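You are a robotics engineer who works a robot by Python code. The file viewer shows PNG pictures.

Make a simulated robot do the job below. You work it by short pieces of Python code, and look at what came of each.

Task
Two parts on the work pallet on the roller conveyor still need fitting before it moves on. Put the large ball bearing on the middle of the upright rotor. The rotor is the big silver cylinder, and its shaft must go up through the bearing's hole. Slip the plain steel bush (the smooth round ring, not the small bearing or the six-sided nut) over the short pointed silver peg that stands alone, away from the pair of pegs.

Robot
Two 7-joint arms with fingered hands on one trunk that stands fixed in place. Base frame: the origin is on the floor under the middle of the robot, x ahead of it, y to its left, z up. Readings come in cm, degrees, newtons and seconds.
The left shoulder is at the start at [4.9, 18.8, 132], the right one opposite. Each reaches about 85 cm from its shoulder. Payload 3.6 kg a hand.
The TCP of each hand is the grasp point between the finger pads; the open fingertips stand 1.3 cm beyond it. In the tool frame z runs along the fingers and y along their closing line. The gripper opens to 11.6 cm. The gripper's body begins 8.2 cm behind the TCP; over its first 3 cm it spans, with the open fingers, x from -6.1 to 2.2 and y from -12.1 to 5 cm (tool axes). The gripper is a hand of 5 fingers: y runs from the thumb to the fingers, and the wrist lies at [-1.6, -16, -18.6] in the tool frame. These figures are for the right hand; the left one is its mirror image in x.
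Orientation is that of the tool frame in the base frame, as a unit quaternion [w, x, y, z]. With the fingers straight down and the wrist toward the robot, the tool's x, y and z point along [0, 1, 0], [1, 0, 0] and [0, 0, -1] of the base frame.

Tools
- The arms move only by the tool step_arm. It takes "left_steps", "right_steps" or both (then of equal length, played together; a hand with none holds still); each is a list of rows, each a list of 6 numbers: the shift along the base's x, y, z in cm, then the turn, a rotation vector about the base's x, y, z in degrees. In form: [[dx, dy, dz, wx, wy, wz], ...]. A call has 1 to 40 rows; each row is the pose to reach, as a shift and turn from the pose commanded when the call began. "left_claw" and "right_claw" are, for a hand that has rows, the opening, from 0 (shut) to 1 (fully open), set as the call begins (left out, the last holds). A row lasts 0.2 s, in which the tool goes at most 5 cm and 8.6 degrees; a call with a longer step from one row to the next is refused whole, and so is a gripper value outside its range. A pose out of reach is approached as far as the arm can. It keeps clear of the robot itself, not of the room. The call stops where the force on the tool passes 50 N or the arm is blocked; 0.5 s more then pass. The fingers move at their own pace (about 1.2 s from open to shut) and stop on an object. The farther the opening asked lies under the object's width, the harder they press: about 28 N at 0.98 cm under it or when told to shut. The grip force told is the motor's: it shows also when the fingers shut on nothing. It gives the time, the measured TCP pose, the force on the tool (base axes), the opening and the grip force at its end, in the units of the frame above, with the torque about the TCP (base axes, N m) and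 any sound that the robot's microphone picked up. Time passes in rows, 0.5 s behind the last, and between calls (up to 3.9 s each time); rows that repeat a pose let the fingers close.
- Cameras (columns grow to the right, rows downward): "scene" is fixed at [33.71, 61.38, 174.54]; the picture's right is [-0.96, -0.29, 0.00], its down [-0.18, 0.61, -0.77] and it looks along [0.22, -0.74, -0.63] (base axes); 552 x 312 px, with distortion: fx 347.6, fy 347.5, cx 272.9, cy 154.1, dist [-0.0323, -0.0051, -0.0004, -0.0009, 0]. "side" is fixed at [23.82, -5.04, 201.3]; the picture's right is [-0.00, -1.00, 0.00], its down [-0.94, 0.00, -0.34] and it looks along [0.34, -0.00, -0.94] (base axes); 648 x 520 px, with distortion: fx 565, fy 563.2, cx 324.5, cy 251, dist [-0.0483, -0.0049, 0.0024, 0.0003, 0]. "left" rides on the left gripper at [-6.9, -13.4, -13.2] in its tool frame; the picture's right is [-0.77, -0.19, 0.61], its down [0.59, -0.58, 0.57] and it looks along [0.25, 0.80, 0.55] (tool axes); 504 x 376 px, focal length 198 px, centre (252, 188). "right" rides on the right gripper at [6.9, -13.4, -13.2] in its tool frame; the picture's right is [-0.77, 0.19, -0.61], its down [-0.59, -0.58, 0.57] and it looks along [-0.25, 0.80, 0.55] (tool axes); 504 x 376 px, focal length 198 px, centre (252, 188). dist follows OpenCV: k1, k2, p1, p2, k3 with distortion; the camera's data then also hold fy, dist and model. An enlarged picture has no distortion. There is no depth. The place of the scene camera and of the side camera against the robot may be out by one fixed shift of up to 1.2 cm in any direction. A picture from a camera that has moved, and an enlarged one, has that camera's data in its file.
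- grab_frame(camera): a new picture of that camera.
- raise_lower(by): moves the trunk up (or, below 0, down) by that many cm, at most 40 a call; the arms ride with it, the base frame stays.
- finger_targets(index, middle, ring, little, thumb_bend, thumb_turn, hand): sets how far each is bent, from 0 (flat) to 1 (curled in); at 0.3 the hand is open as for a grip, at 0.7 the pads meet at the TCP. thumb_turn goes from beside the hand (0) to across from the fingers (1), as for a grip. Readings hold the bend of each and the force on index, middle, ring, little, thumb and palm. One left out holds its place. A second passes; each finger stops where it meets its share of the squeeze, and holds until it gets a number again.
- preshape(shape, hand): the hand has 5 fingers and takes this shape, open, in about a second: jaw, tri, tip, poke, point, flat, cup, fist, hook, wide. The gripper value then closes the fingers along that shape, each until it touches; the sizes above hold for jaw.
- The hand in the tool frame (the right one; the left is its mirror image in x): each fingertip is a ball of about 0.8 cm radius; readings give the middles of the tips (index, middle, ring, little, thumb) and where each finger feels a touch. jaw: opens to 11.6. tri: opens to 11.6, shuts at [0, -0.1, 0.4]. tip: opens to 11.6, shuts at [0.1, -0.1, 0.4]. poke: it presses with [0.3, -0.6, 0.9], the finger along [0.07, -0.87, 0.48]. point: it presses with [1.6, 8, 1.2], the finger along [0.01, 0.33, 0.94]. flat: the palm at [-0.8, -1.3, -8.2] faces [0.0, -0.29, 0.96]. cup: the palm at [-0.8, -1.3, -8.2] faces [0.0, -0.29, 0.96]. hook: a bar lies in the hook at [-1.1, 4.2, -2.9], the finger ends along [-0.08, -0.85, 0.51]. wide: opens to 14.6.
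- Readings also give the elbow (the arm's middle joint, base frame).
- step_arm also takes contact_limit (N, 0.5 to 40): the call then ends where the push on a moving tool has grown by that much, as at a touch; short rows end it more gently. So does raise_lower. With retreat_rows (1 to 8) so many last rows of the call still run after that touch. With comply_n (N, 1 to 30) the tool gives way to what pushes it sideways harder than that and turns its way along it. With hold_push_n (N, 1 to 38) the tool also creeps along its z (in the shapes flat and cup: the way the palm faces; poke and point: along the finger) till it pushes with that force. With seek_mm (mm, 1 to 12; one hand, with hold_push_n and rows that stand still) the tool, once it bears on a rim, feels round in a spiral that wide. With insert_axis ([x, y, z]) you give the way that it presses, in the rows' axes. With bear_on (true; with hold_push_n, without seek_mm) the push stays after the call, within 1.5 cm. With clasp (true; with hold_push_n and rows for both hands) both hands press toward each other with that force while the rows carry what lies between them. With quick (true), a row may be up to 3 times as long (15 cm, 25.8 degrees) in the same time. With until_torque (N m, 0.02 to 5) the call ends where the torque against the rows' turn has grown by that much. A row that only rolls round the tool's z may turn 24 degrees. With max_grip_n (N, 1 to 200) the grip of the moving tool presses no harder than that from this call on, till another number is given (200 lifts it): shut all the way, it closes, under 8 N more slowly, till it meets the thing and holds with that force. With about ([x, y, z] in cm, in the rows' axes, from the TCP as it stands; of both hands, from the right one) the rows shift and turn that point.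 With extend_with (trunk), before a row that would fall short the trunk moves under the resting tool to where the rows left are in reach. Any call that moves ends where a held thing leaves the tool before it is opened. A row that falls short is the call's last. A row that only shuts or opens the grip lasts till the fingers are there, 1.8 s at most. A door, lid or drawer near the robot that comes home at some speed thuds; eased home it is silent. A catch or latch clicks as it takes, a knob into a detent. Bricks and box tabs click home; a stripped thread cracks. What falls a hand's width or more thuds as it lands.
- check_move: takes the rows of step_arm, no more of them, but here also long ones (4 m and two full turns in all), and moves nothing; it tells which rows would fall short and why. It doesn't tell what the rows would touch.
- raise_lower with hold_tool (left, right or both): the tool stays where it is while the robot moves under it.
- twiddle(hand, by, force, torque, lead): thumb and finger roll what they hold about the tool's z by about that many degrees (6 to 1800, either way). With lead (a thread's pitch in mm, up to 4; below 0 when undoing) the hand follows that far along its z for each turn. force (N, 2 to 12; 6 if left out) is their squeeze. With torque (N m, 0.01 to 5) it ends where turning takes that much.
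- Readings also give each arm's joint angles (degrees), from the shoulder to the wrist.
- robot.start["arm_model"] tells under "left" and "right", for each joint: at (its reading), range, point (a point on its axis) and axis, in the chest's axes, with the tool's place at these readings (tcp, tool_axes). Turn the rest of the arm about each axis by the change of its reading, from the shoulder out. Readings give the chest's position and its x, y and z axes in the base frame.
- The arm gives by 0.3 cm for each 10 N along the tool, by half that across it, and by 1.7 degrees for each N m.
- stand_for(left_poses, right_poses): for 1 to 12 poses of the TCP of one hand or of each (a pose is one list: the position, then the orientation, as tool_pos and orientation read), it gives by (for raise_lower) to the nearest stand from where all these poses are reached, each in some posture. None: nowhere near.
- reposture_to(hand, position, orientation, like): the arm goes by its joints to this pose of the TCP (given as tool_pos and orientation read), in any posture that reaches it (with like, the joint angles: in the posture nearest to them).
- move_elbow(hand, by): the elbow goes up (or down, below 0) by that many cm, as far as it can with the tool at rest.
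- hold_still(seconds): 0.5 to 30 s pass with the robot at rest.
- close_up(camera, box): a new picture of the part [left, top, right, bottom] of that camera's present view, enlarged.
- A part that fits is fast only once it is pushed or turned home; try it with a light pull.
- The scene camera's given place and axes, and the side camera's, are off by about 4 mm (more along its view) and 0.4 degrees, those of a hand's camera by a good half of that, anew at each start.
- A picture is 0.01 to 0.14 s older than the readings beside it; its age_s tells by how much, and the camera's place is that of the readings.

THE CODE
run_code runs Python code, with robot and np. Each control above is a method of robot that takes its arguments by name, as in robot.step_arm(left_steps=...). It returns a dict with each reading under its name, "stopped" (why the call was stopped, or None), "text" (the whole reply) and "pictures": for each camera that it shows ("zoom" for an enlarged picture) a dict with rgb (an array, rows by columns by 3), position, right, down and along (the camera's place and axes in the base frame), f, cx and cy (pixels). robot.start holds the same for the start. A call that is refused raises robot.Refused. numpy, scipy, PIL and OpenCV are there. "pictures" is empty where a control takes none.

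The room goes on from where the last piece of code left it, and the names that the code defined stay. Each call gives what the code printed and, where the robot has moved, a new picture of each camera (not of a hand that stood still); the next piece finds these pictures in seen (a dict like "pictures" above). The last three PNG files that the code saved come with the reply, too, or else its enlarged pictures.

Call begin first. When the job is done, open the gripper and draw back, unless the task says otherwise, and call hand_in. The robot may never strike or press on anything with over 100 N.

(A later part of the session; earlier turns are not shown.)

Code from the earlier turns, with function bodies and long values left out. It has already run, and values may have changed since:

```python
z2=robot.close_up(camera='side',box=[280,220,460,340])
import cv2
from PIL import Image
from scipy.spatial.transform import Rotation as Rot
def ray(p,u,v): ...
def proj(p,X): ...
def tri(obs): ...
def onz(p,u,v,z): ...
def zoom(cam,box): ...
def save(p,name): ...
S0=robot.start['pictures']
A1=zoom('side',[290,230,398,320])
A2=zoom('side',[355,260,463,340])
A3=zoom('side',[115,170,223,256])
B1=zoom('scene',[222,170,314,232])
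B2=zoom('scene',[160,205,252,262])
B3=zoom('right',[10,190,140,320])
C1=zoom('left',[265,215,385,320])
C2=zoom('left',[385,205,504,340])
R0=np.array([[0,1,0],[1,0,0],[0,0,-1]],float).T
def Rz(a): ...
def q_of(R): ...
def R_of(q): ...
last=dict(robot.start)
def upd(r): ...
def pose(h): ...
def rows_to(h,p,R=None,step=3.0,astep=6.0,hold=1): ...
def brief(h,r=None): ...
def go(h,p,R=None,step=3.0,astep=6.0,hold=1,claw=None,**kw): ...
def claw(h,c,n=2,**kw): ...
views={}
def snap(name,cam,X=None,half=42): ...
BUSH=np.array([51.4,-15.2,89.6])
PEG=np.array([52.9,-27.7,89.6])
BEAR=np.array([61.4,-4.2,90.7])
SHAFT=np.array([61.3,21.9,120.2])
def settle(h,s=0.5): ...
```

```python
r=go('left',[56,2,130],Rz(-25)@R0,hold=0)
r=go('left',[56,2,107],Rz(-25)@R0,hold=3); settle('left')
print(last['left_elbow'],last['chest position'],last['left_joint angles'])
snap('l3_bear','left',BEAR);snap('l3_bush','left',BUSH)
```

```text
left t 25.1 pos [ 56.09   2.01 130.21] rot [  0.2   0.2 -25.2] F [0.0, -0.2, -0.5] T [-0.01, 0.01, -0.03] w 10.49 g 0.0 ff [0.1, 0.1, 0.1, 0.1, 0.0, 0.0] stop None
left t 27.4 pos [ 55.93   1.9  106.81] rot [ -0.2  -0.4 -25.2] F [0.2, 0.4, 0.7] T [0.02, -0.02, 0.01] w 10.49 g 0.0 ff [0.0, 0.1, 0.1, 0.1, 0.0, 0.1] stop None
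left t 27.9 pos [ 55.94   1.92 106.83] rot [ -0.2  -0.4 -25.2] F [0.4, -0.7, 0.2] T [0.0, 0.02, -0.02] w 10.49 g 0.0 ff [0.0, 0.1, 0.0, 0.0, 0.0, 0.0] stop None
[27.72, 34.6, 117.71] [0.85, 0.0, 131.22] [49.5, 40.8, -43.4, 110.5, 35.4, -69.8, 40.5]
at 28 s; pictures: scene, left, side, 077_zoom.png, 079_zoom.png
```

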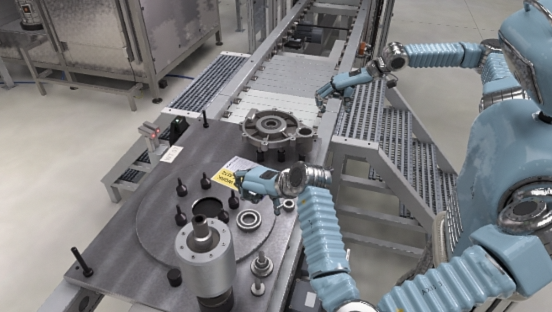

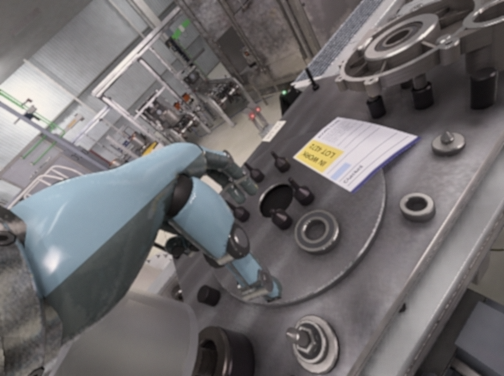

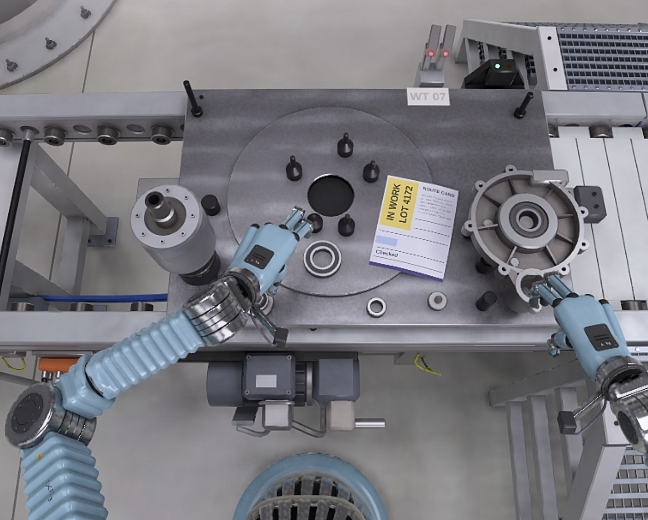

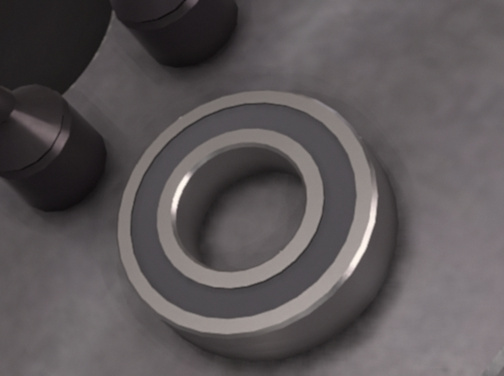

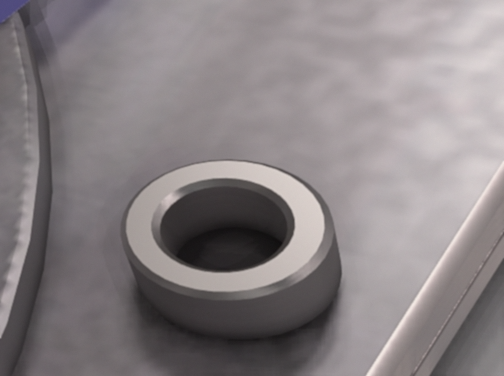

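```python
snap('l3_peg','left',PEG)
for n,p,c in (('A1',A1,'side'),('A2',A2,'side'),('A3',A3,'side'),('B1',B1,'scene'),('B2',B2,'scene'),('B3',B3,'right'),('C1',C1,'left'),('C2',C2,'left')):
    p['cam']=c; views[n]=p
from scipy.ndimage import map_coordinates, gaussian_filter
from scipy.optimize import least_squares
def circ(C,r,n=72,a0=0,a1=360):
    t=np.radians(np.linspace(a0,a1,n,endpoint=False)); return np.array(C)+r*np.stack([np.cos(t),np.sin(t),0*t],1)
def fitcirc(p,uv,z,r,pol,win=0.25,it=3):
    """pol=+1 dark->bright going outward. returns image centre, radius, rms"""
    g=gaussian_filter(np.asarray(p['rgb'],float).mean(2),0.8)
    C=onz(p,*uv,z); t=np.linspace(0,2*np.pi,90,endpoint=False)
    for k in range(it):
        rr=np.linspace(r-win,r+win,61); P=[]
        for a in t:
            e=np.array([np.cos(a),np.sin(a),0]); q=proj(p,C+rr[:,None]*e)
            if q.min()<2 or q[:,0].max()>g.shape[1]-3 or q[:,1].max()>g.shape[0]-3: continue
            s=np.gradient(map_coordinates(g,[q[:,1]-0.0,q[:,0]-0.0],order=1))*pol
            i=s.argmax()
            if 0<i<60: P.append(C+rr[i]*e)
        P=np.array(P)
        f=least_squares(lambda x:np.hypot(P[:,0]-x[0],P[:,1]-x[1])-x[2],[C[0],C[1],r],loss='cauchy',f_scale=0.02)
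        C=np.array([f.x[0],f.x[1],z]); r=f.x[2]; win=max(0.12,win*0.6)
    return proj(p,C)[0],r,np.median(np.abs(f.fun)),len(P)
obs=[]
for n,uv in dict(A1=(199.5,160.5),B1=(178,246),B3=(133,69),C2=(331,95),r1_bear=(238,192),r2_bear=(236,187),r3_bear=(243,193),l2_bear=(398,211),l3_bear=(242,207)).items():
    a=fitcirc(views[n],uv,90.7,2.42,-1); b=fitcirc(views[n],a[0],90.7,3.25,1)
    print(n,np.round(a[0],1),round(a[1],3),round(a[2],3),a[3],'|',np.round(b[0],1),round(b[1],3),round(b[2],3),b[3])
    obs.append(('bear',n,(a[0]+b[0])/2))
for n,uv in dict(A1=(511,441),A2=(128,297),B1=(381,167),B3=(151,247),r1_bush=(235,186),r2_bush=(227,179),r3_bush=(244,196),l3_bush=(226,223)).items():
    a=fitcirc(views[n],uv,89.6,1.35,1); b=fitcirc(views[n],a[0],89.6,1.9,-1)
    print(n,np.round(a[0],1),round(a[1],3),round(a[2],3),a[3],'|',np.round(b[0],1),round(b[1],3),round(b[2],3),b[3])
```

```text
A1 [198.8 159.8] 2.56 0.005 90 | [198.8 159.7] 3.476 0.006 90
B1 [178.  245.4] 2.556 0.013 90 | [178.  245.4] 3.456 0.012 90
B3 [136.6  68.8] 2.537 0.012 90 | [136.7  68.9] 3.393 0.014 90
C2 [326.2  92.8] 2.537 0.012 90 | [326.3  92.7] 3.398 0.012 90
r1_bear [242.8 192.5] 2.496 0.004 90 | [242.8 192.5] 3.382 0.005 90
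r2_bear [237.  185.9] 2.487 0.006 90 | [237.  185.8] 3.369 0.008 90
r3_bear [246.9 194.4] 2.497 0.012 90 | [246.9 194.4] 3.392 0.016 90
l2_bear [395.1 209.8] 2.516 0.004 72 | [394.9 209.8] 3.401 0.005 63
l3_bear [236.2 204.9] 2.496 0.005 90 | [236.2 204.8] 3.381 0.008 90
A1 [510.9 440.9] 1.343 0.004 90 | [510.9 440.9] 1.848 0.004 90
A2 [128.8 297.3] 1.343 0.004 90 | [128.8 297.2] 1.849 0.005 90
B1 [380.6 168.4] 1.32 0.017 83 | [380.5 168.5] 1.837 0.014 86
B3 [151.9 245.7] 1.294 0.016 82 | [151.9 245.7] 1.829 0.011 87
r1_bush [236.7 184.8] 1.295 0.004 90 | [236.7 184.9] 1.795 0.004 90
r2_bush [229.9 177.3] 1.296 0.004 90 | [229.8 177.4] 1.787 0.004 90
r3_bush [246.4 195.1] 1.301 0.007 82 | [246.4 195.3] 1.804 0.008 85
l3_bush [220.2 223.9] 1.291 0.004 89 | [220.3 224. ] 1.786 0.004 90
at 28 s; pictures: 082_zoom.png
```

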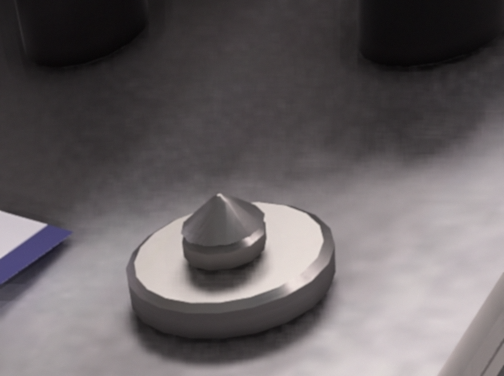

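```python
cobs=[]  # (feature, view, uv_centre, radius_at_z, z_assumed)
def addc(feat,n,uv,z,specs):
    p=views[n]; res=[]
    for r,pol in specs:
        a=fitcirc(p,uv,z,r,pol); uv=a[0]; res.append(a)
    c=np.mean([a[0] for a in res],0)
    cobs.append((feat,n,c,res[-1][1]/(p['position'][2]-z)))
    print(feat,n,np.round(c,1),[ (round(a[1],3),round(a[2],3),a[3]) for a in res])
import io,contextlib
with contextlib.redirect_stdout(io.StringIO()):
    for n,uv in dict(A1=(199.5,160.5),B1=(178,246),B3=(136,69),C2=(326,93),r1_bear=(242,192),r2_bear=(236,187),r3_bear=(246,193),l2_bear=(395,211),l3_bear=(237,205)).items():
        addc('bear',n,uv,90.7,[(2.5,-1),(3.39,1)])
    for n,uv in dict(A2=(128,297),B1=(381,167),B3=(151,247),r1_bush=(235,186),r2_bush=(229,179),r3_bush=(246,196),l3_bush=(221,223)).items():
        addc('bush',n,uv,89.6,[(1.3,1),(1.8,-1)])
for n,uv in dict(s_shaft=(236,180),B2=(239,76),C1=(107,110),l1_shaft=(194,134),l2_shaft=(182,157)).items():
    addc('shaft',n,uv,120.0,[(0.9,1)])
for n,uv in dict(s_shaft=(302,278),B2=(260,190),C1=(169,160),l1_shaft=(268,254),l2_shaft=(276,243)).items():
    addc('recess',n,uv,113.0,[(3.5,1)])
pobs=[('tip','A2',(507,245)),('tip','B1',(407,23)),('tip','r1_peg',(251,169)),('tip','r2_peg',(262,308)),('tip','r3_peg',(256,172)),('tip','l3_peg',(220,194)),
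('pc','A2',(525,155)),('pc','B1',(355,32)),('pc','r1_peg',(303,110)),('pc','r2_peg',(291,196)),('pc','r3_peg',(338,188)),('pc','l3_peg',(72,233))]
cams=['side','scene','left','right']
def corr(p,x):
    """camera with correction x (3 shift, 3 rot deg) in camera axes"""
    M=np.stack([p['right'],p['down'],p['along']],1)
    M2=M@Rot.from_rotvec(x[3:],degrees=True).as_matrix()
    q=dict(p); q['position']=np.array(p['position'])+M@x[:3]; q['right'],q['down'],q['along']=M2.T
    return q
init=dict(bear=BEAR,bush=BUSH,shaft=SHAFT,recess=np.array([61.3,21.9,113]),tip=PEG,pc=np.array([57,-29,89.]))
def BA():
    feats=list(init); rf=sorted(set(c[0] for c in cobs))
    hv=sorted(set(tuple(np.round(views[o[1]]['position'],1)) for o in cobs+pobs if views[o[1]]['cam'] in('left','right')))
    def unpack(x):
        cx={c:x[6*i:6*i+6] for i,c in enumerate(cams)}; k=24
        P={f:x[k+3*i:k+3*i+3] for i,f in enumerate(feats)}; k+=3*len(feats)
        Rr={f:x[k+i] for i,f in enumerate(rf)}; k+=len(rf)
        V={v:x[k+6*i:k+6*i+6] for i,v in enumerate(hv)}
        return cx,P,Rr,V
    def res(x,verbose=False):
        cx,P,Rr,V=unpack(x); out=[]
        for c in cams:
            s=[0.8]*3+[0.4]*3 if c in('side','scene') else [0.25]*3+[0.25]*3
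            out+=list(cx[c]/s)
        for v in hv: out+=list(V[v]/([0.03]*3+[0.06]*3))
        for o in cobs+pobs:
            p=views[o[1]]; d=cx[p['cam']].copy()
            if p['cam'] in('left','right'): d=d+V[tuple(np.round(p['position'],1))]
            q=corr(p,d); e=proj(q,P[o[0]])[0]-np.array(o[2]); out+=list(e/(1.0 if len(o)>3 else 1.5))
            er=0
            if len(o)>3:
                er=(o[3]*(q['position'][2]-P[o[0]][2])-Rr[o[0]]); out.append(er/0.025)
            if verbose: print(o[0],o[1],np.round(e,1),round(er,3))
        return np.array(out)
    x0=np.r_[np.zeros(24),np.concatenate([init[f] for f in feats]),np.ones(len(rf))*2,np.zeros(6*len(hv))]
    f=least_squares(res,x0,loss='soft_l1'); cx,P,Rr,V=unpack(f.x)
    sd=unpack(np.sqrt(np.diag(np.linalg.inv(f.jac.T@f.jac))))
    res(f.x,True)
    for c in cams: print(c,np.round(cx[c],2))
    for k in feats: print(k,np.round(P[k],2),np.round(sd[1][k],2),Rr.get(k))
    return cx,P
CX,PT=BA()
```

```text
shaft s_shaft [235.6 180.8] [(np.float64(0.902), np.float64(0.004), 90)]
shaft B2 [238.2  77.1] [(np.float64(0.895), np.float64(0.005), 90)]
shaft C1 [105.5 109.8] [(np.float64(0.866), np.float64(0.009), 90)]
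shaft l1_shaft [191.9 134.2] [(np.float64(0.873), np.float64(0.008), 90)]
shaft l2_shaft [180.2 156.4] [(np.float64(0.882), np.float64(0.005), 90)]
recess s_shaft [302.1 277.5] [(np.float64(3.635), np.float64(0.007), 86)]
recess B2 [261.2 186.4] [(np.float64(3.634), np.float64(0.007), 87)]
recess C1 [165.7 157. ] [(np.float64(3.607), np.float64(0.011), 84)]
recess l1_shaft [260.3 251.9] [(np.float64(3.612), np.float64(0.009), 87)]
recess l2_shaft [266.  235.1] [(np.float64(3.619), np.float64(0.006), 86)]
bear A1 [0.2 0.3] 0.016
bear B1 [ 0.1 -0. ] 0.008
bear B3 [-0.1  0.3] -0.018
bear C2 [0.4 0.4] -0.013
bear r1_bear [-0.4 -0.3] -0.001
bear r2_bear [0.8 0. ] -0.002
bear r3_bear [0.  0.2] 0.008
bear l2_bear [-0.3 -0.1] -0.006
bear l3_bear [0.  0.2] 0.007
bush A2 [0.4 0.1] 0.0
bush B1 [-0.2 -0.2] -0.003
bush B3 [ 0.1 -0.1] 0.01
bush r1_bush [-0.2 -0.3] -0.003
bush r2_bush [ 0.4 -0.1] -0.003
bush r3_bush [-0.3  0.3] 0.005
bush l3_bush [0.  0.2] -0.005
shaft s_shaft [-0.1 -0.1] 0.008
shaft B2 [-0. -0.] 0.003
shaft C1 [-0.1  0.4] -0.013
shaft l1_shaft [0.1 0.1] -0.004
shaft l2_shaft [ 0.1 -0.2] 0.005
recess s_shaft [-0. -0.] 0.001
recess B2 [0.1 0.1] -0.002
recess C1 [-0.1  0.3] -0.002
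recess l1_shaft [-0.1 -0. ] -0.002
recess l2_shaft [ 0.1 -0.2] 0.005
tip A2 [-0.1  0.2] 0
tip B1 [ 0.1 -0. ] 0
tip r1_peg [0.2 1.4] 0
tip r2_peg [-0.6 -0.3] 0
tip r3_peg [-0.1 -0.1] 0
tip l3_peg [-0.7 -0.8] 0
pc A2 [-1.3 -0.7] 0
pc B1 [-0.1  0.3] 0
pc r1_peg [1. 0.] 0
pc r2_peg [-1.9  0.2] 0
pc r3_peg [ 1.3 -0.5] 0
pc l3_peg [ 0.9 -0.3] 0
side [-0.23 -0.14  1.07 -0.12 -0.33 -0.17]
scene [-0.19  0.54  0.26 -0.02 -0.2  -0.09]
left [ 0.11 -0.08 -0.17 -0.17 -0.07 -0.39]
right [ 0.24  0.01  0.1   0.07 -0.02  0.08]
bear [61.79 -3.8  90.14] [0.18 0.16 0.23] 3.4473973095946886
bush [ 51.85 -14.82  88.74] [0.16 0.16 0.23] 1.8465710150503827
shaft [ 61.38  22.44 119.84] [0.19 0.16 0.24] 0.8855198152517676
recess [ 61.37  22.44 113.35] [0.19 0.16 0.24] 3.580848160300889
tip [ 53.33 -27.44  90.07] [0.16 0.17 0.23] None
pc [ 57.49 -28.93  86.72] [0.17 0.18 0.24] None
at 28 s; pictures: none, as the robot has not moved
```

```python
def cv(n):
    p=views[n] if isinstance(n,str) else n
    return corr(p,CX[p['cam']])
def axis_fit(C,obs_):
    """points on one circle round a vertical axis at C: returns z, r"""
    def f(x): return [np.linalg.norm(onz(cv(n),u,v,x[0])[:2]-C[:2])-x[1] for n,u,v in obs_]
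    s=least_squares(f,[C[2],2]); return np.round(s.x,2),np.round(s.fun,2)
def overlay(n,circs,name=None,s=2):
    p=cv(n); im=cv2.resize(np.asarray(p['rgb']).astype(np.uint8),None,fx=s,fy=s,interpolation=cv2.INTER_CUBIC)
    im=np.clip(255*(im/255.)**0.7,0,255).astype(np.uint8)
    for C,r,col in circs:
        for q in proj(p,circ(C,r,60)): cv2.circle(im,(int(round((q[0]+.5)*s-.5)),int(round((q[1]+.5)*s-.5))),1,col,-1)
    if name: Image.fromarray(im).save(name)
    return im
def at(C,z): return np.array([C[0],C[1],z])
b=PT['bear'];u=PT['bush'];s=PT['shaft'];t=PT['tip']
red=(255,0,0);grn=(0,255,0);yel=(255,255,0);cy=(0,255,255)
bc=[(at(b,b[2]-0.1),4.0,red),(at(b,b[2]-1.8),4.0,grn),(at(b,b[2]-0.1),2.0,red),(at(b,b[2]-1.8),2.0,grn)]
Image.fromarray(np.vstack([overlay('r3_bear',bc),overlay('l3_bear',bc)])).save('o1.png')
uc=[(at(u,u[2]-0.15),2.0,red),(at(u,u[2]-2),2.0,grn),(at(u,u[2]-0.15),1.2,red),(at(u,u[2]-2),1.2,grn)]
Image.fromarray(np.vstack([overlay('r3_bush',uc),overlay('l3_bush',uc)])).save('o2.png')
sc=[(at(s,s[2]-0.25),1.5,red),(at(s,s[2]-4.3),1.5,grn),(at(s,s[2]-4.8),1.9,yel),(at(s,s[2]-7.5),1.9,cy),(at(s,113.35),5.7,cy)]
Image.fromarray(np.vstack([overlay('l1_shaft',sc),overlay('s_shaft',sc)[:,:1008]])).save('o3.png')
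```

```text
at 28 s; pictures: o1.png, o2.png, o3.png
```

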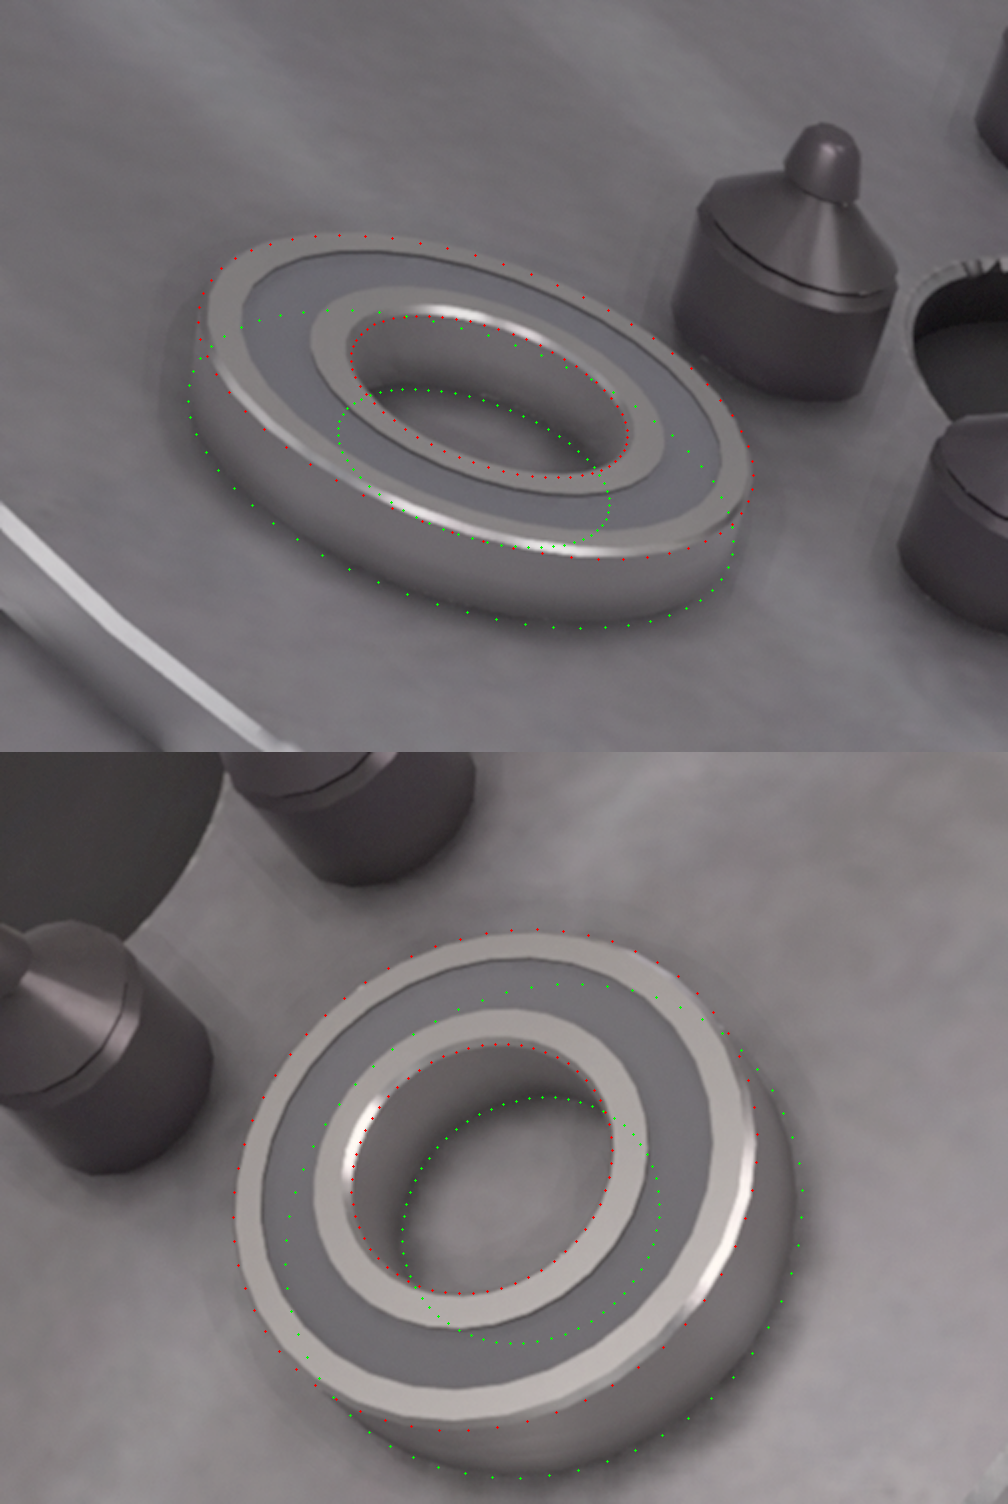

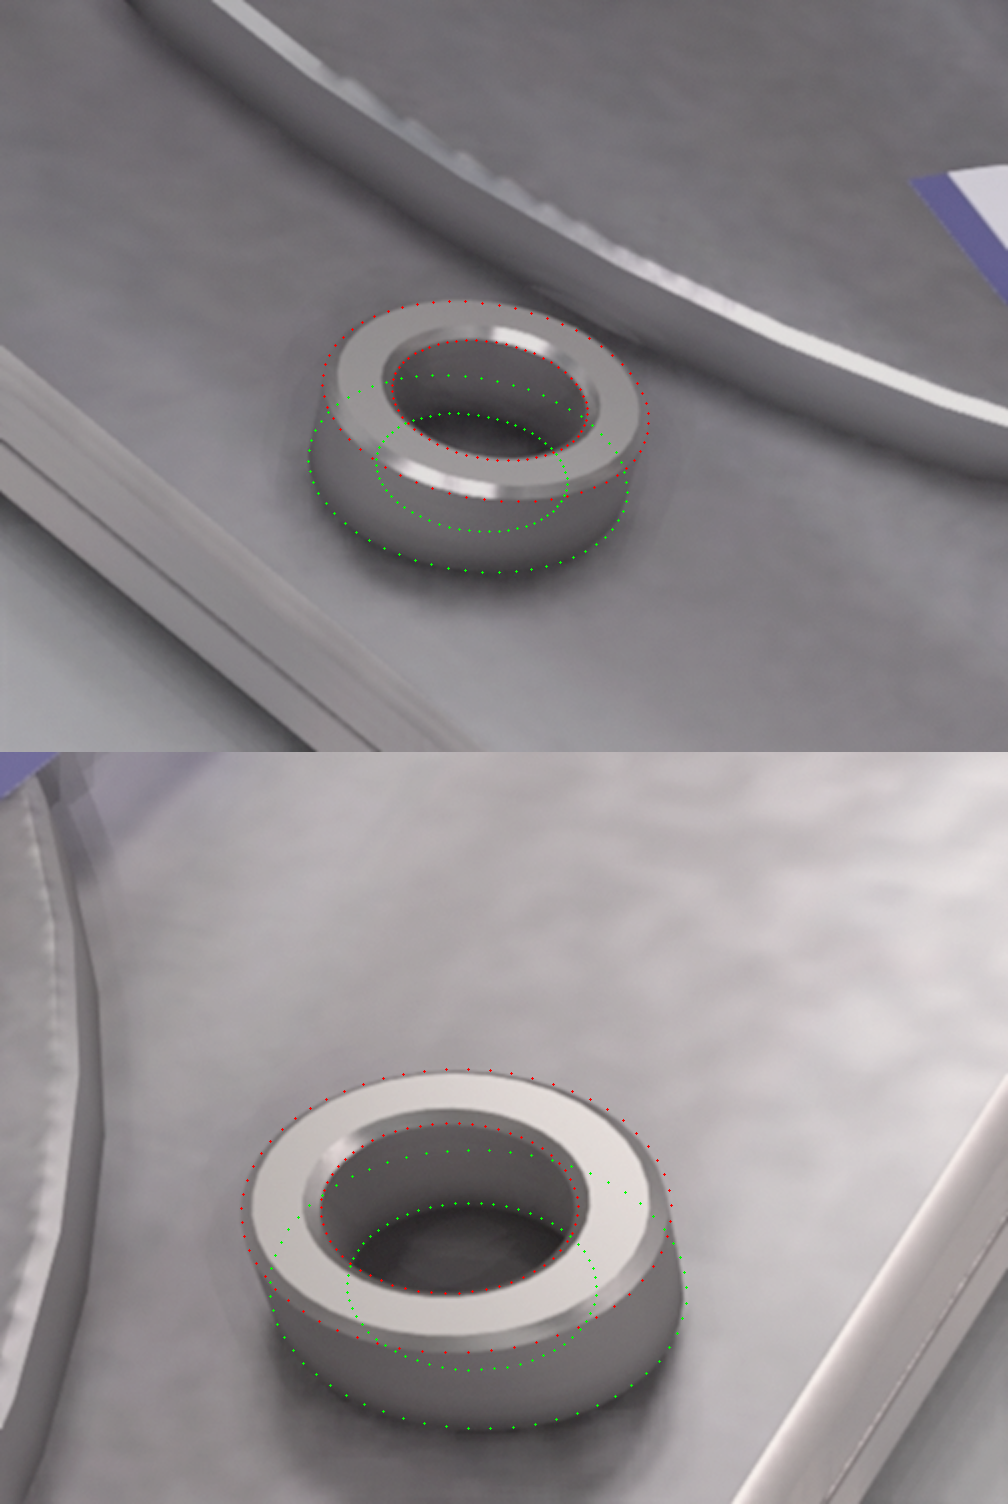

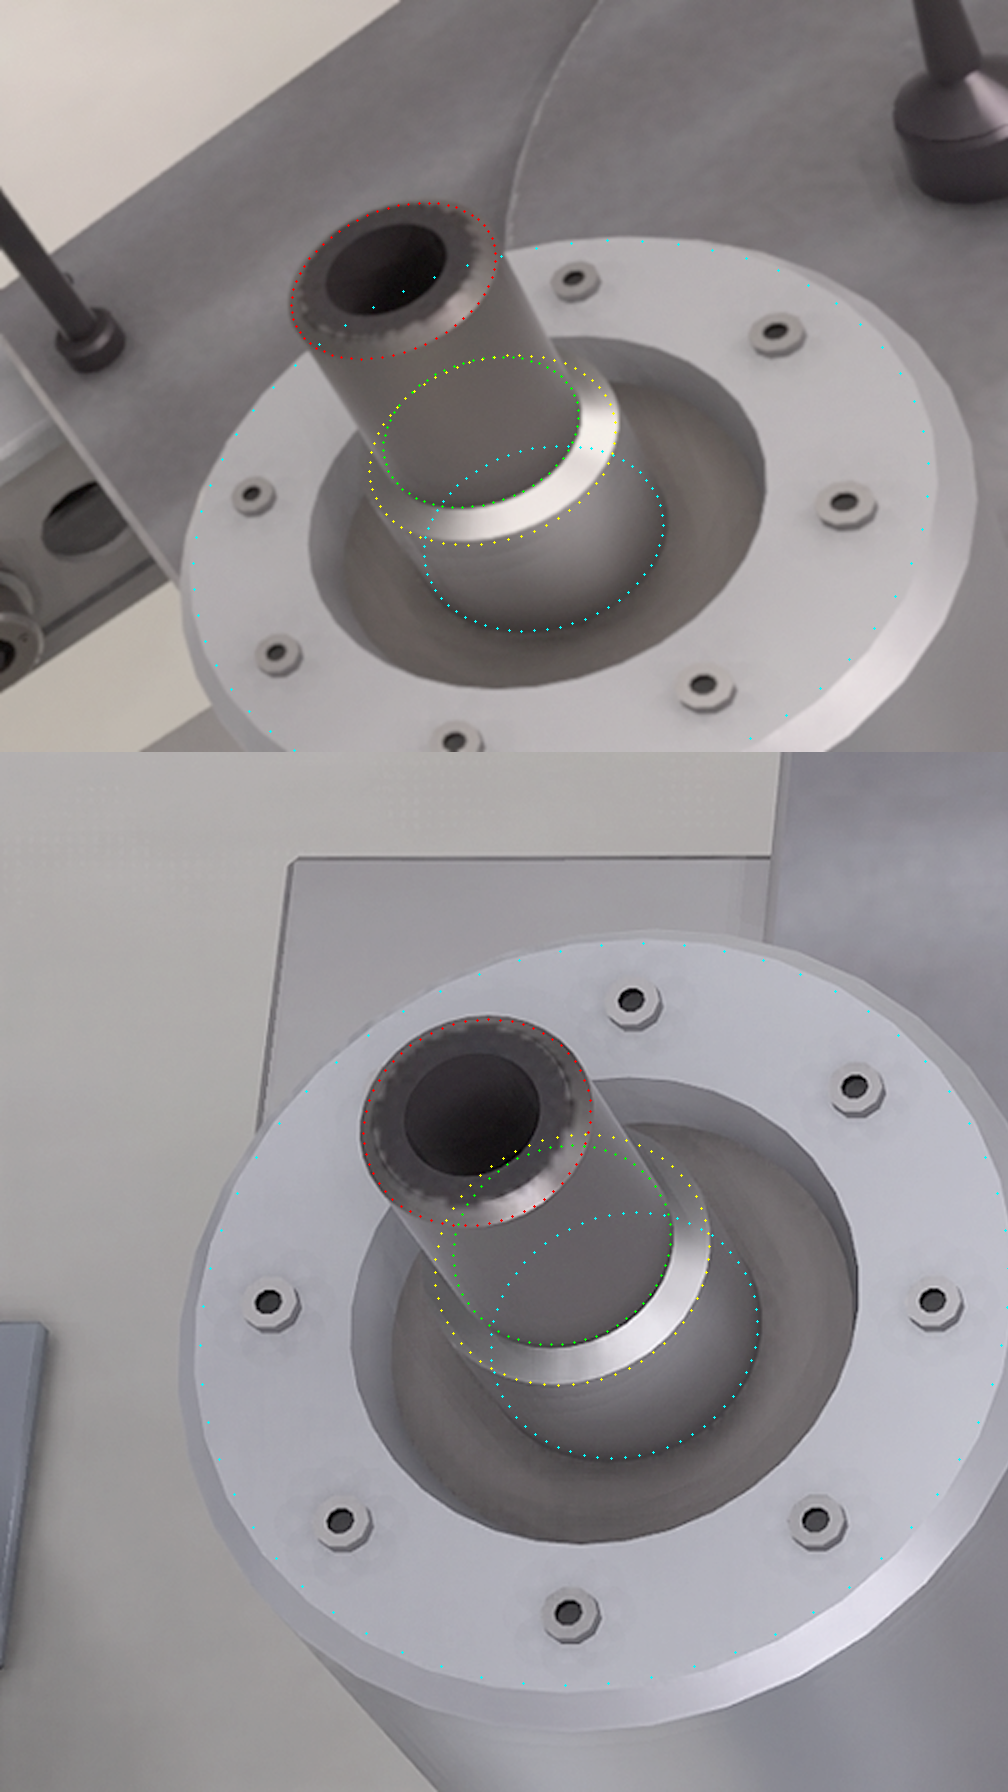

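```python
S=dict(S0['side']);S['cam']='side'
print('peg1',tri([(cv('r3_bear'),412,68),(cv('l2_bear'),88,62),(cv('l1_bear'),229,71),(cv('B1'),44,198)]))
z=dict(z2['pictures']['zoom']);z['cam']='side'
print('peg2',tri([(cv('B1'),96,102),(cv(z),242,27),(cv('B3'),274,17)]))
print('pegbase',axis_fit(PT['tip'],[('A2',442,262),('A2',548,262),('A2',495,211),('A2',495,313),('r3_peg',178,200),('r3_peg',292,212),('r3_peg',235,252),('l3_peg',135,275),('l3_peg',210,302),('l3_peg',325,240)]))
for yaw in (30,45,60,70,80):
    print('right',yaw,robot.stand_for(right_poses=[[61.8,-3.8,89.7]+q_of(Rz(yaw)@R0),[61.8,-3.8,100]+q_of(Rz(yaw)@R0)])['text'],
      robot.stand_for(right_poses=[[61.4,22.4,125]+q_of(Rz(yaw)@R0),[61.4,22.4,114]+q_of(Rz(yaw)@R0)])['text'])
```

```text
peg1 (array([69.5080424 , -2.07832882, 93.72635159]), [0.08, 0.05, 0.02, 0.08])
peg2 (array([68.881944  , -8.85342093, 95.65879306]), [0.08, 0.04, 0.03])
pegbase (array([87.95,  1.8 ]), array([ 0.03, -0.  , -0.03,  0.02, -0.06,  0.02, -0.02,  0.04,  0.01,
        0.  ]))
right 30 by: -10.0 by: None
right 45 by: -20.0 by: None
right 60 by: -30.0 by: None
right 70 by: -30.0 by: None
right 80 by: -40.0 by: None
at 28 s; pictures: scene, side
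```

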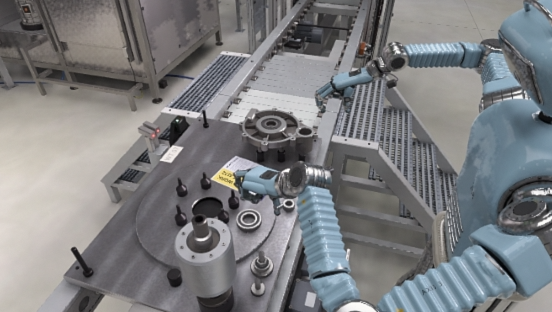

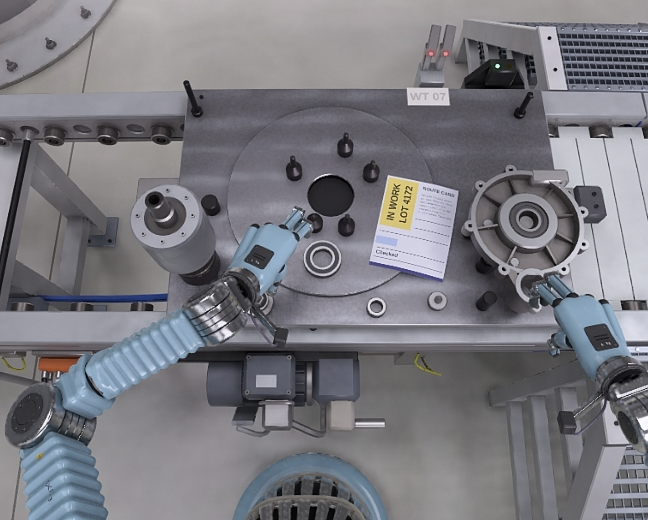

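```python
for yaw in (-70,-60,-20,30,45,55,65):
    print('left',yaw,robot.stand_for(left_poses=[[61.8,-3.8,89.7]+q_of(Rz(yaw)@R0),[61.8,-3.8,100]+q_of(Rz(yaw)@R0)])['text'])
r=claw('left',0.8); print(r['left_fingertips'])
p,R=pose('left')
def tool_overlay(n,h,pts,s=2,name=None):
    p_,R_=pose(h); q=cv(n)
    im=overlay(n,[],s=s)
    for X,col in pts:
        for w in proj(q,p_+np.atleast_2d(X)@R_.T): cv2.circle(im,(int((w[0]+.5)*s),int((w[1]+.5)*s)),2,col,-1)
    if name: Image.fromarray(im).save(name)
    return im
snap('t','scene',p+[2,0,3],half=46)
g=[(np.array([[1,y,z] for y in range(4,9) for z in np.arange(-5,2,1.)]),grn),(np.array(r['left_fingertips']),red)]
tool_overlay('t','left',g,name='o1.png')
snap('t2','right',p+[2,0,3],half=42)
tool_overlay('t2','left',[(np.array([[-0.9,y,z] for y in range(4,9) for z in np.arange(-5,2,1.)]),grn),(np.array(r['left_fingertips']),red)],name='o2.png')
P1=np.array([69.51,-2.08,0]);P2=np.array([68.88,-8.85,0])
pc=[(at(P,z),rr,c) for P in (P1,P2) for z,rr,c in ((88.34,1.8,grn),(91,1.8,red))]
Image.fromarray(np.vstack([overlay('r3_bear',pc),overlay('B1',pc)[:,:1008]])).save('o3.png')
```

```text
left -70 by: -30.0
left -60 by: -20.0
left -20 by: -10.0
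left 30 by: -20.0
left 45 by: -30.0
left 55 by: -30.0
left 65 by: None
left t 29.2 pos [ 55.94   1.92 106.83] rot [ -0.2  -0.4 -25.2] F [-0.7, -0.1, 0.1] T [0.03, -0.01, -0.01] w 9.34 g 0.0 ff [0.0, 0.0, 0.0, 0.0, 0.1, 0.1] stop None
[[-0.99, 5.48, 0.51], [0.89, 5.46, 0.45], [2.54, -2.73, -5.1], [3.66, -2.93, -6.01], [0.02, -5.64, 0.4]]
at 29 s; pictures: scene, left, side, o1.png, o2.png, o3.png
```

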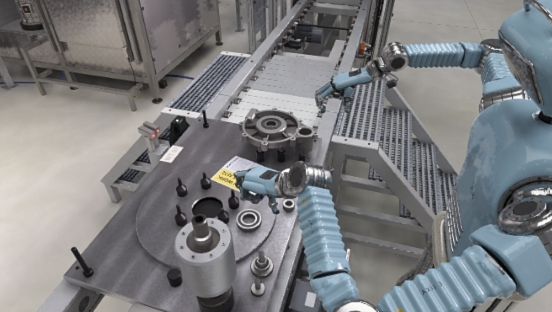

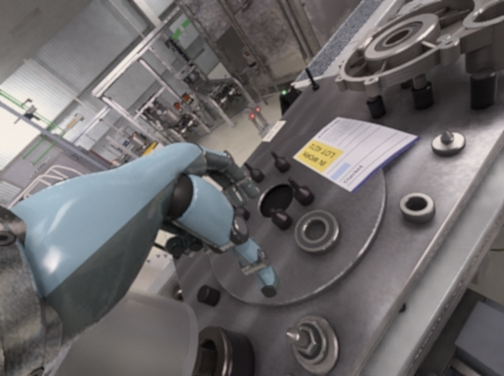

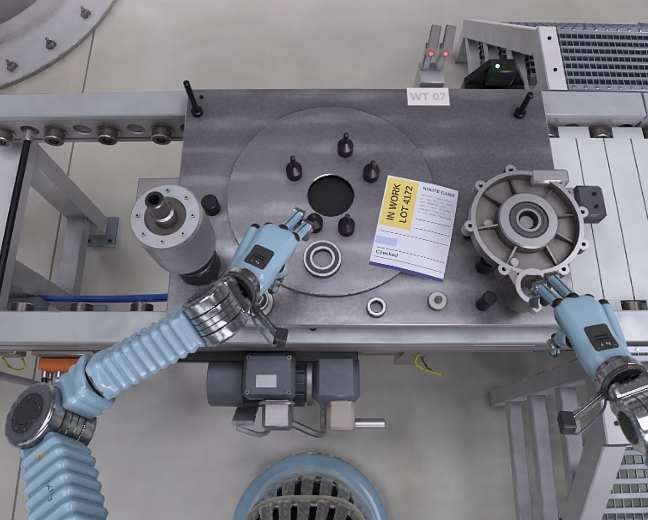

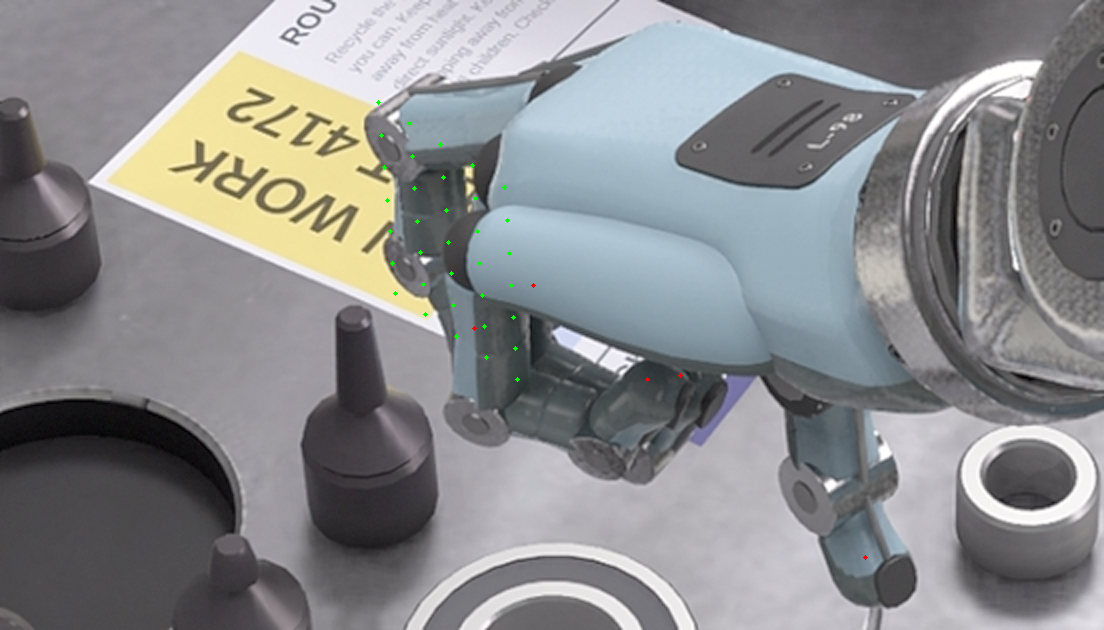

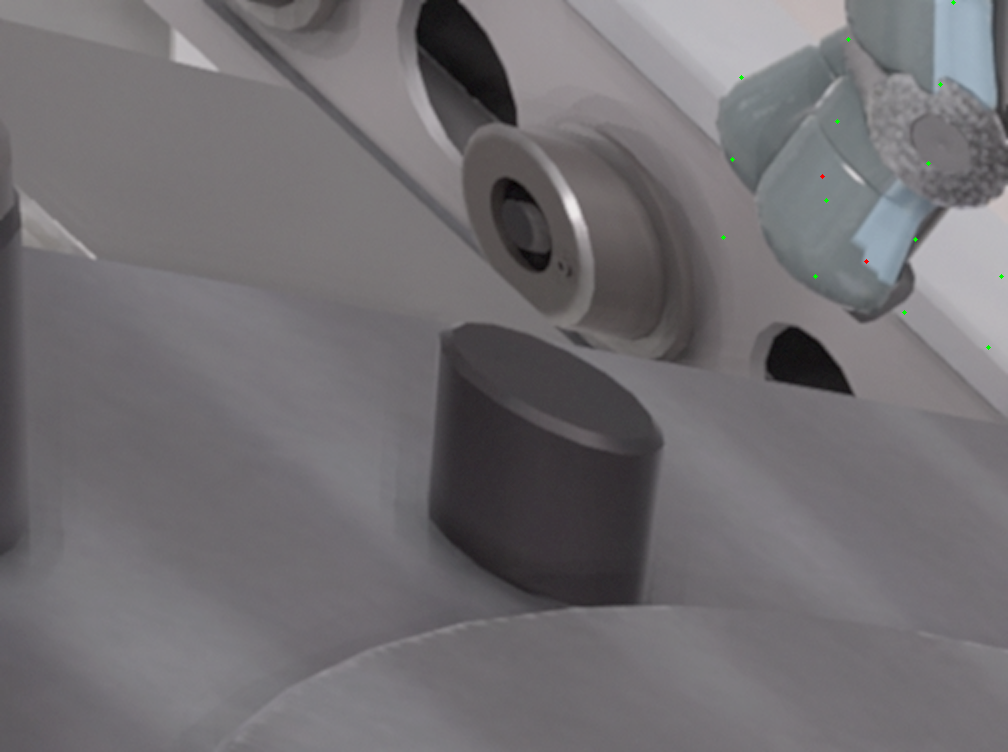

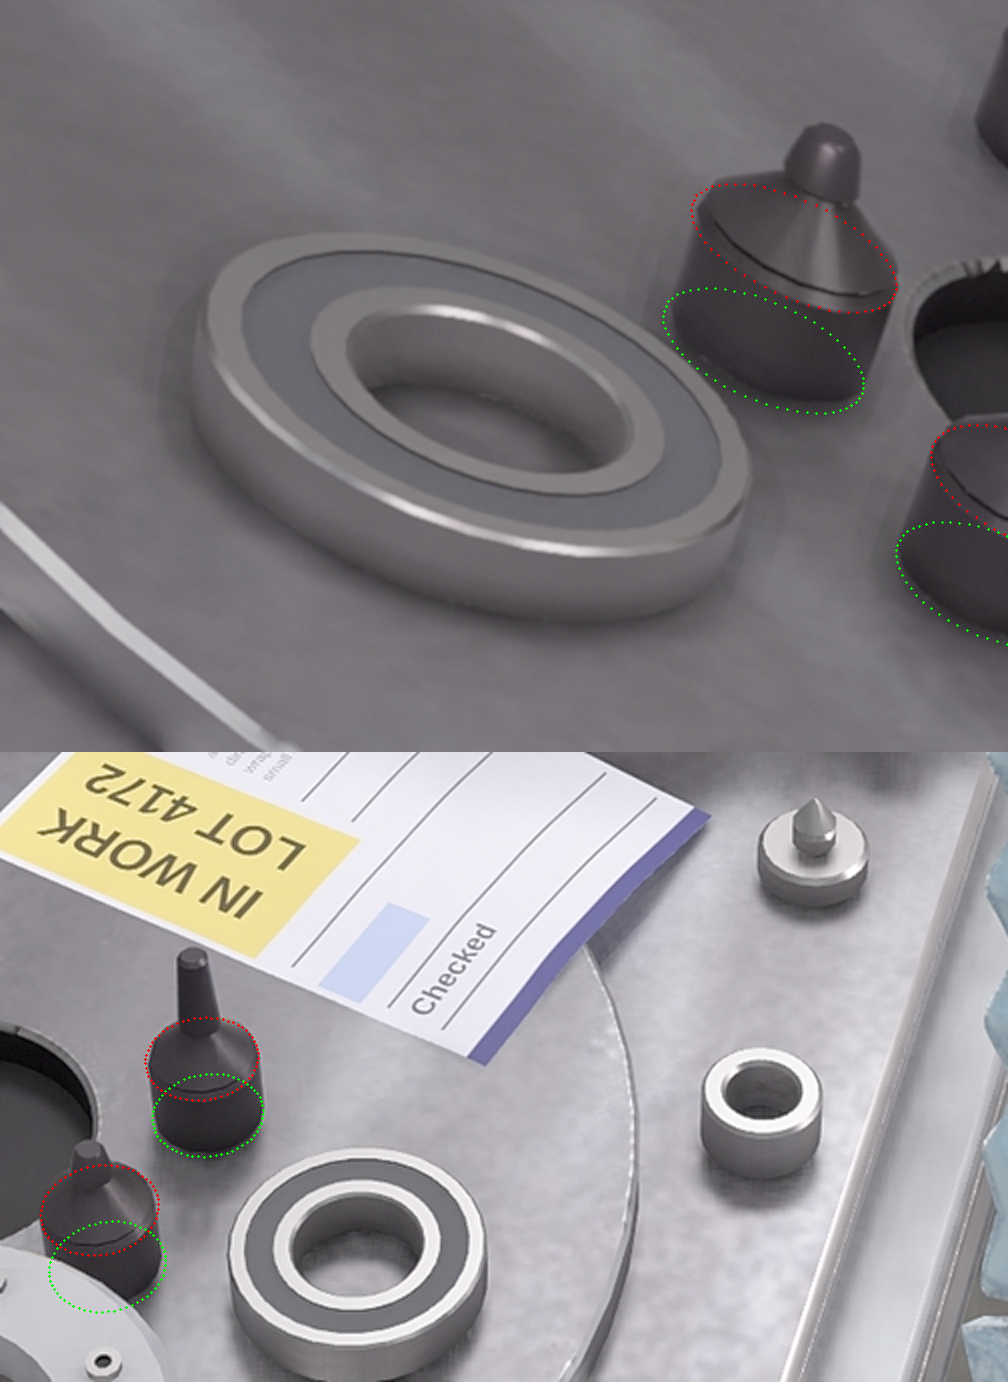

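```python
r=go('left',[57,-2,106],Rz(10)@R0,hold=1)
r=upd(robot.raise_lower(by=-15,hold_tool='both')); print(r['text'])
print(robot.check_move(left_steps=[rows_to('left',[61.8,-3.8,100],Rz(52)@R0)[-1],rows_to('left',[61.8,-3.8,89.6],Rz(52)@R0)[-1]])['text'])
```

```text
left t 31.1 pos [ 56.8   -1.89 105.98] rot [ 0.   0.2 10. ] F [0.3, -0.2, -0.2] T [0.02, 0.0, -0.03] w 9.24 g 0.0 ff [0.0, 0.1, 0.0, 0.0, 0.0, 0.1] stop None
time_s: 34.0
left_tool_pos: [56.82, -1.87, 106.03]
left_orientation: [-0.001, 0.643, 0.766, -0.001]
left_force: [0.3, -0.6, 0.0]
left_ft_torque: [0.01, -0.02, 0.0]
left_gripper_width: 9.23
left_grasp_force: 0.1
left_shape: tri
left_bend: [0.38, 0.38, 0.95, 0.96, 0.38, 0.98]
left_finger forces: [0.1, 0.0, 0.0, 0.0, 0.0, 0.1]
left_fingertips: [[-0.93, 5.35, 0.51], [0.97, 5.43, 0.5], [2.54, -2.73, -5.1], [3.66, -2.93, -6.01], [0.03, -5.41, 0.43]]
left_joint angles: [80.1, 26.5, -44.6, 106.6, 30.2, -115.2, 74.6]
left_elbow: [38.19, 22.89, 111.43]
right_tool_pos: [42.99, -40.19, 112.01]
right_orientation: [0.001, 0.644, 0.765, -0.002]
right_force: [-0.1, 0.0, -0.2]
right_ft_torque: [-0.01, 0.02, -0.02]
right_gripper_width: 6.45
right_grasp_force: 0.2
right_shape: tri
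right_bend: [0.48, 0.48, 0.95, 0.96, 0.47, 1.0]
right_finger forces: [0.0, 0.0, 0.0, 0.0, 0.0, 0.0]
right_fingertips: [[0.92, 3.95, 0.44], [-0.92, 3.85, 0.53], [-2.65, -2.68, -5.11], [-3.73, -2.9, -5.99], [0.03, -4.11, 0.46]]
right_joint angles: [-28.7, 87.9, 61.0, 115.3, 95.7, -66.8, 9.4]
right_elbow: [2.39, -50.37, 118.35]
trunk travel left (down, up): [-35.5, 40.8]
chest position: [3.44, 0.01, 116.36]
chest axes: [[0.9937, 0.0001, -0.1117], [0.0, 1.0, 0.0005], [0.1117, -0.0005, 0.9937]]
every row is in reach
left fingertips at the last pose, as now bent (base frame): [[65.9, -0.1, 89.1], [64.5, 1.0, 89.1], [58.2, -4.4, 94.7], [57.2, -3.9, 95.5], [58.5, -8.2, 89.2]]
at 34 s; pictures: scene, left, side
```

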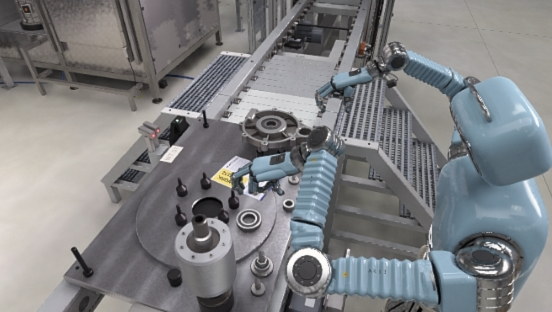

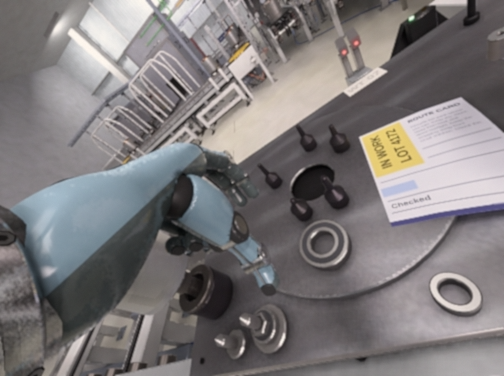

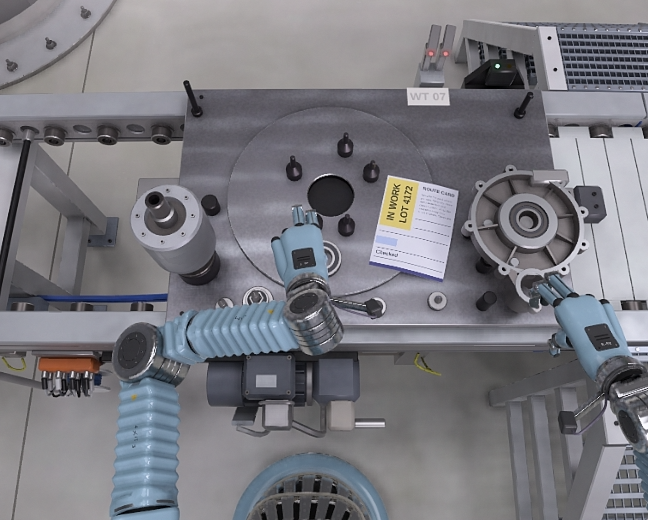

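```python
AM=robot.start['arm_model']
def fk(h,q,cp=None,ca=None):
    m=AM[h]; cp=np.array(last['chest position']) if cp is None else cp; ca=np.array(last['chest axes']).T if ca is None else ca
    R=np.eye(3);t=np.zeros(3);pts=[]
    for i in range(7):
        a=np.array(m['axis'][i]);a=a/np.linalg.norm(a);p=np.array(m['point'][i])
        pts.append(R@p+t)
        Ri=Rot.from_rotvec(a*(q[i]-m['at'][i]),degrees=True).as_matrix()
        t=t+R@(p-Ri@p);R=R@Ri
    return cp+ca@(R@np.array(m['tcp'])+t),ca@R@np.array(m['tool_axes']).T,[cp+ca@p for p in pts]
def ik(h,p,R,q0,cp=None,ca=None,w=0.003):
    lo,hi=np.array(AM[h]['range']).T
    def f(q):
        P,RR,_=fk(h,q,cp,ca); return np.r_[P-p,Rot.from_matrix(RR@R.T).as_rotvec(degrees=True)*0.3,(q-q0)*w]
    s=least_squares(f,np.clip(q0,lo+.1,hi-.1),bounds=(lo,hi)); return s.x,np.linalg.norm(s.fun[:6])
print(fk('left',last['left_joint angles'])[0],fk('left',last['left_joint angles'])[2][3])
q=np.array(last['left_joint angles'])
for pp,yaw in (([60,-3.8,98],10),([61.8,-3.8,97],30),([61.8,-3.8,97],45),([61.8,-3.8,97],52),([61.8,-3.8,89.6],52),([61.8,-3.8,97],52),([58,-3,106],10),([58,0,115],-20),([58,0,125],-30),([61.4,22.4,125],-30),([61.4,22.4,114.5],-30)):
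    q,e=ik('left',np.array(pp),Rz(yaw)@R0,q); pts=fk('left',q)[2]
    print(pp,yaw,np.round(q),round(e,2),'elbow',np.round(pts[3]),'wrist',np.round(pts[5]))
```

```text
[ 56.9506621   -1.83487549 106.20735848] [ 38.10511093  22.66115331 111.81388517]
[60, -3.8, 98] 10 [  75.   23.  -52.   99.   23. -104.   77.] 0.0 elbow [ 37.  22. 108.] wrist [ 44.  -5. 117.]
[61.8, -3.8, 97] 30 [  79.   14.  -53.   82.   18. -112.   88.] 0.0 elbow [ 37.  16. 109.] wrist [ 47. -10. 116.]
[61.8, -3.8, 97] 45 [  88.   10.  -61.   68.   28. -115.  103.] 0.0 elbow [ 38.  12. 113.] wrist [ 49. -14. 116.]
[61.8, -3.8, 97] 52 [  92.    7.  -65.   60.   35. -115.  109.] 0.0 elbow [ 38.  10. 114.] wrist [ 51. -15. 116.]
[61.8, -3.8, 89.6] 52 [  86.    4.  -69.   56.   31. -109.  112.] 0.0 elbow [ 37.  10. 110.] wrist [ 51. -15. 108.]
[61.8, -3.8, 97] 52 [  92.    7.  -65.   60.   35. -115.  109.] 0.0 elbow [ 38.  10. 114.] wrist [ 51. -15. 116.]
[58, -3, 106] 10 [  90.   32.  -58.  103.   42. -106.   86.] 0.0 elbow [ 39.  24. 118.] wrist [ 42.  -4. 125.]
[58, 0, 115] -20 [ 88.  47. -42. 106.  60. -88.  50.] 0.0 elbow [ 36.  31. 120.] wrist [ 44.   7. 134.]
[58, 0, 125] -30 [ 98.  46. -36.  91.  72. -90.  33.] 0.0 elbow [ 36.  30. 125.] wrist [ 45.   9. 144.]
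[61.4, 22.4, 125] -30 [ 85.  65. -23.  79.  84. -89.   2.] 0.0 elbow [ 30.  40. 123.] wrist [ 48.  32. 144.]
[61.4, 22.4, 114.5] -30 [ 67.  67. -20.  92.  82. -78.   4.] 0.0 elbow [ 28.  43. 116.] wrist [ 48.  32. 133.]
at 34 s; pictures: none, as the robot has not moved
```

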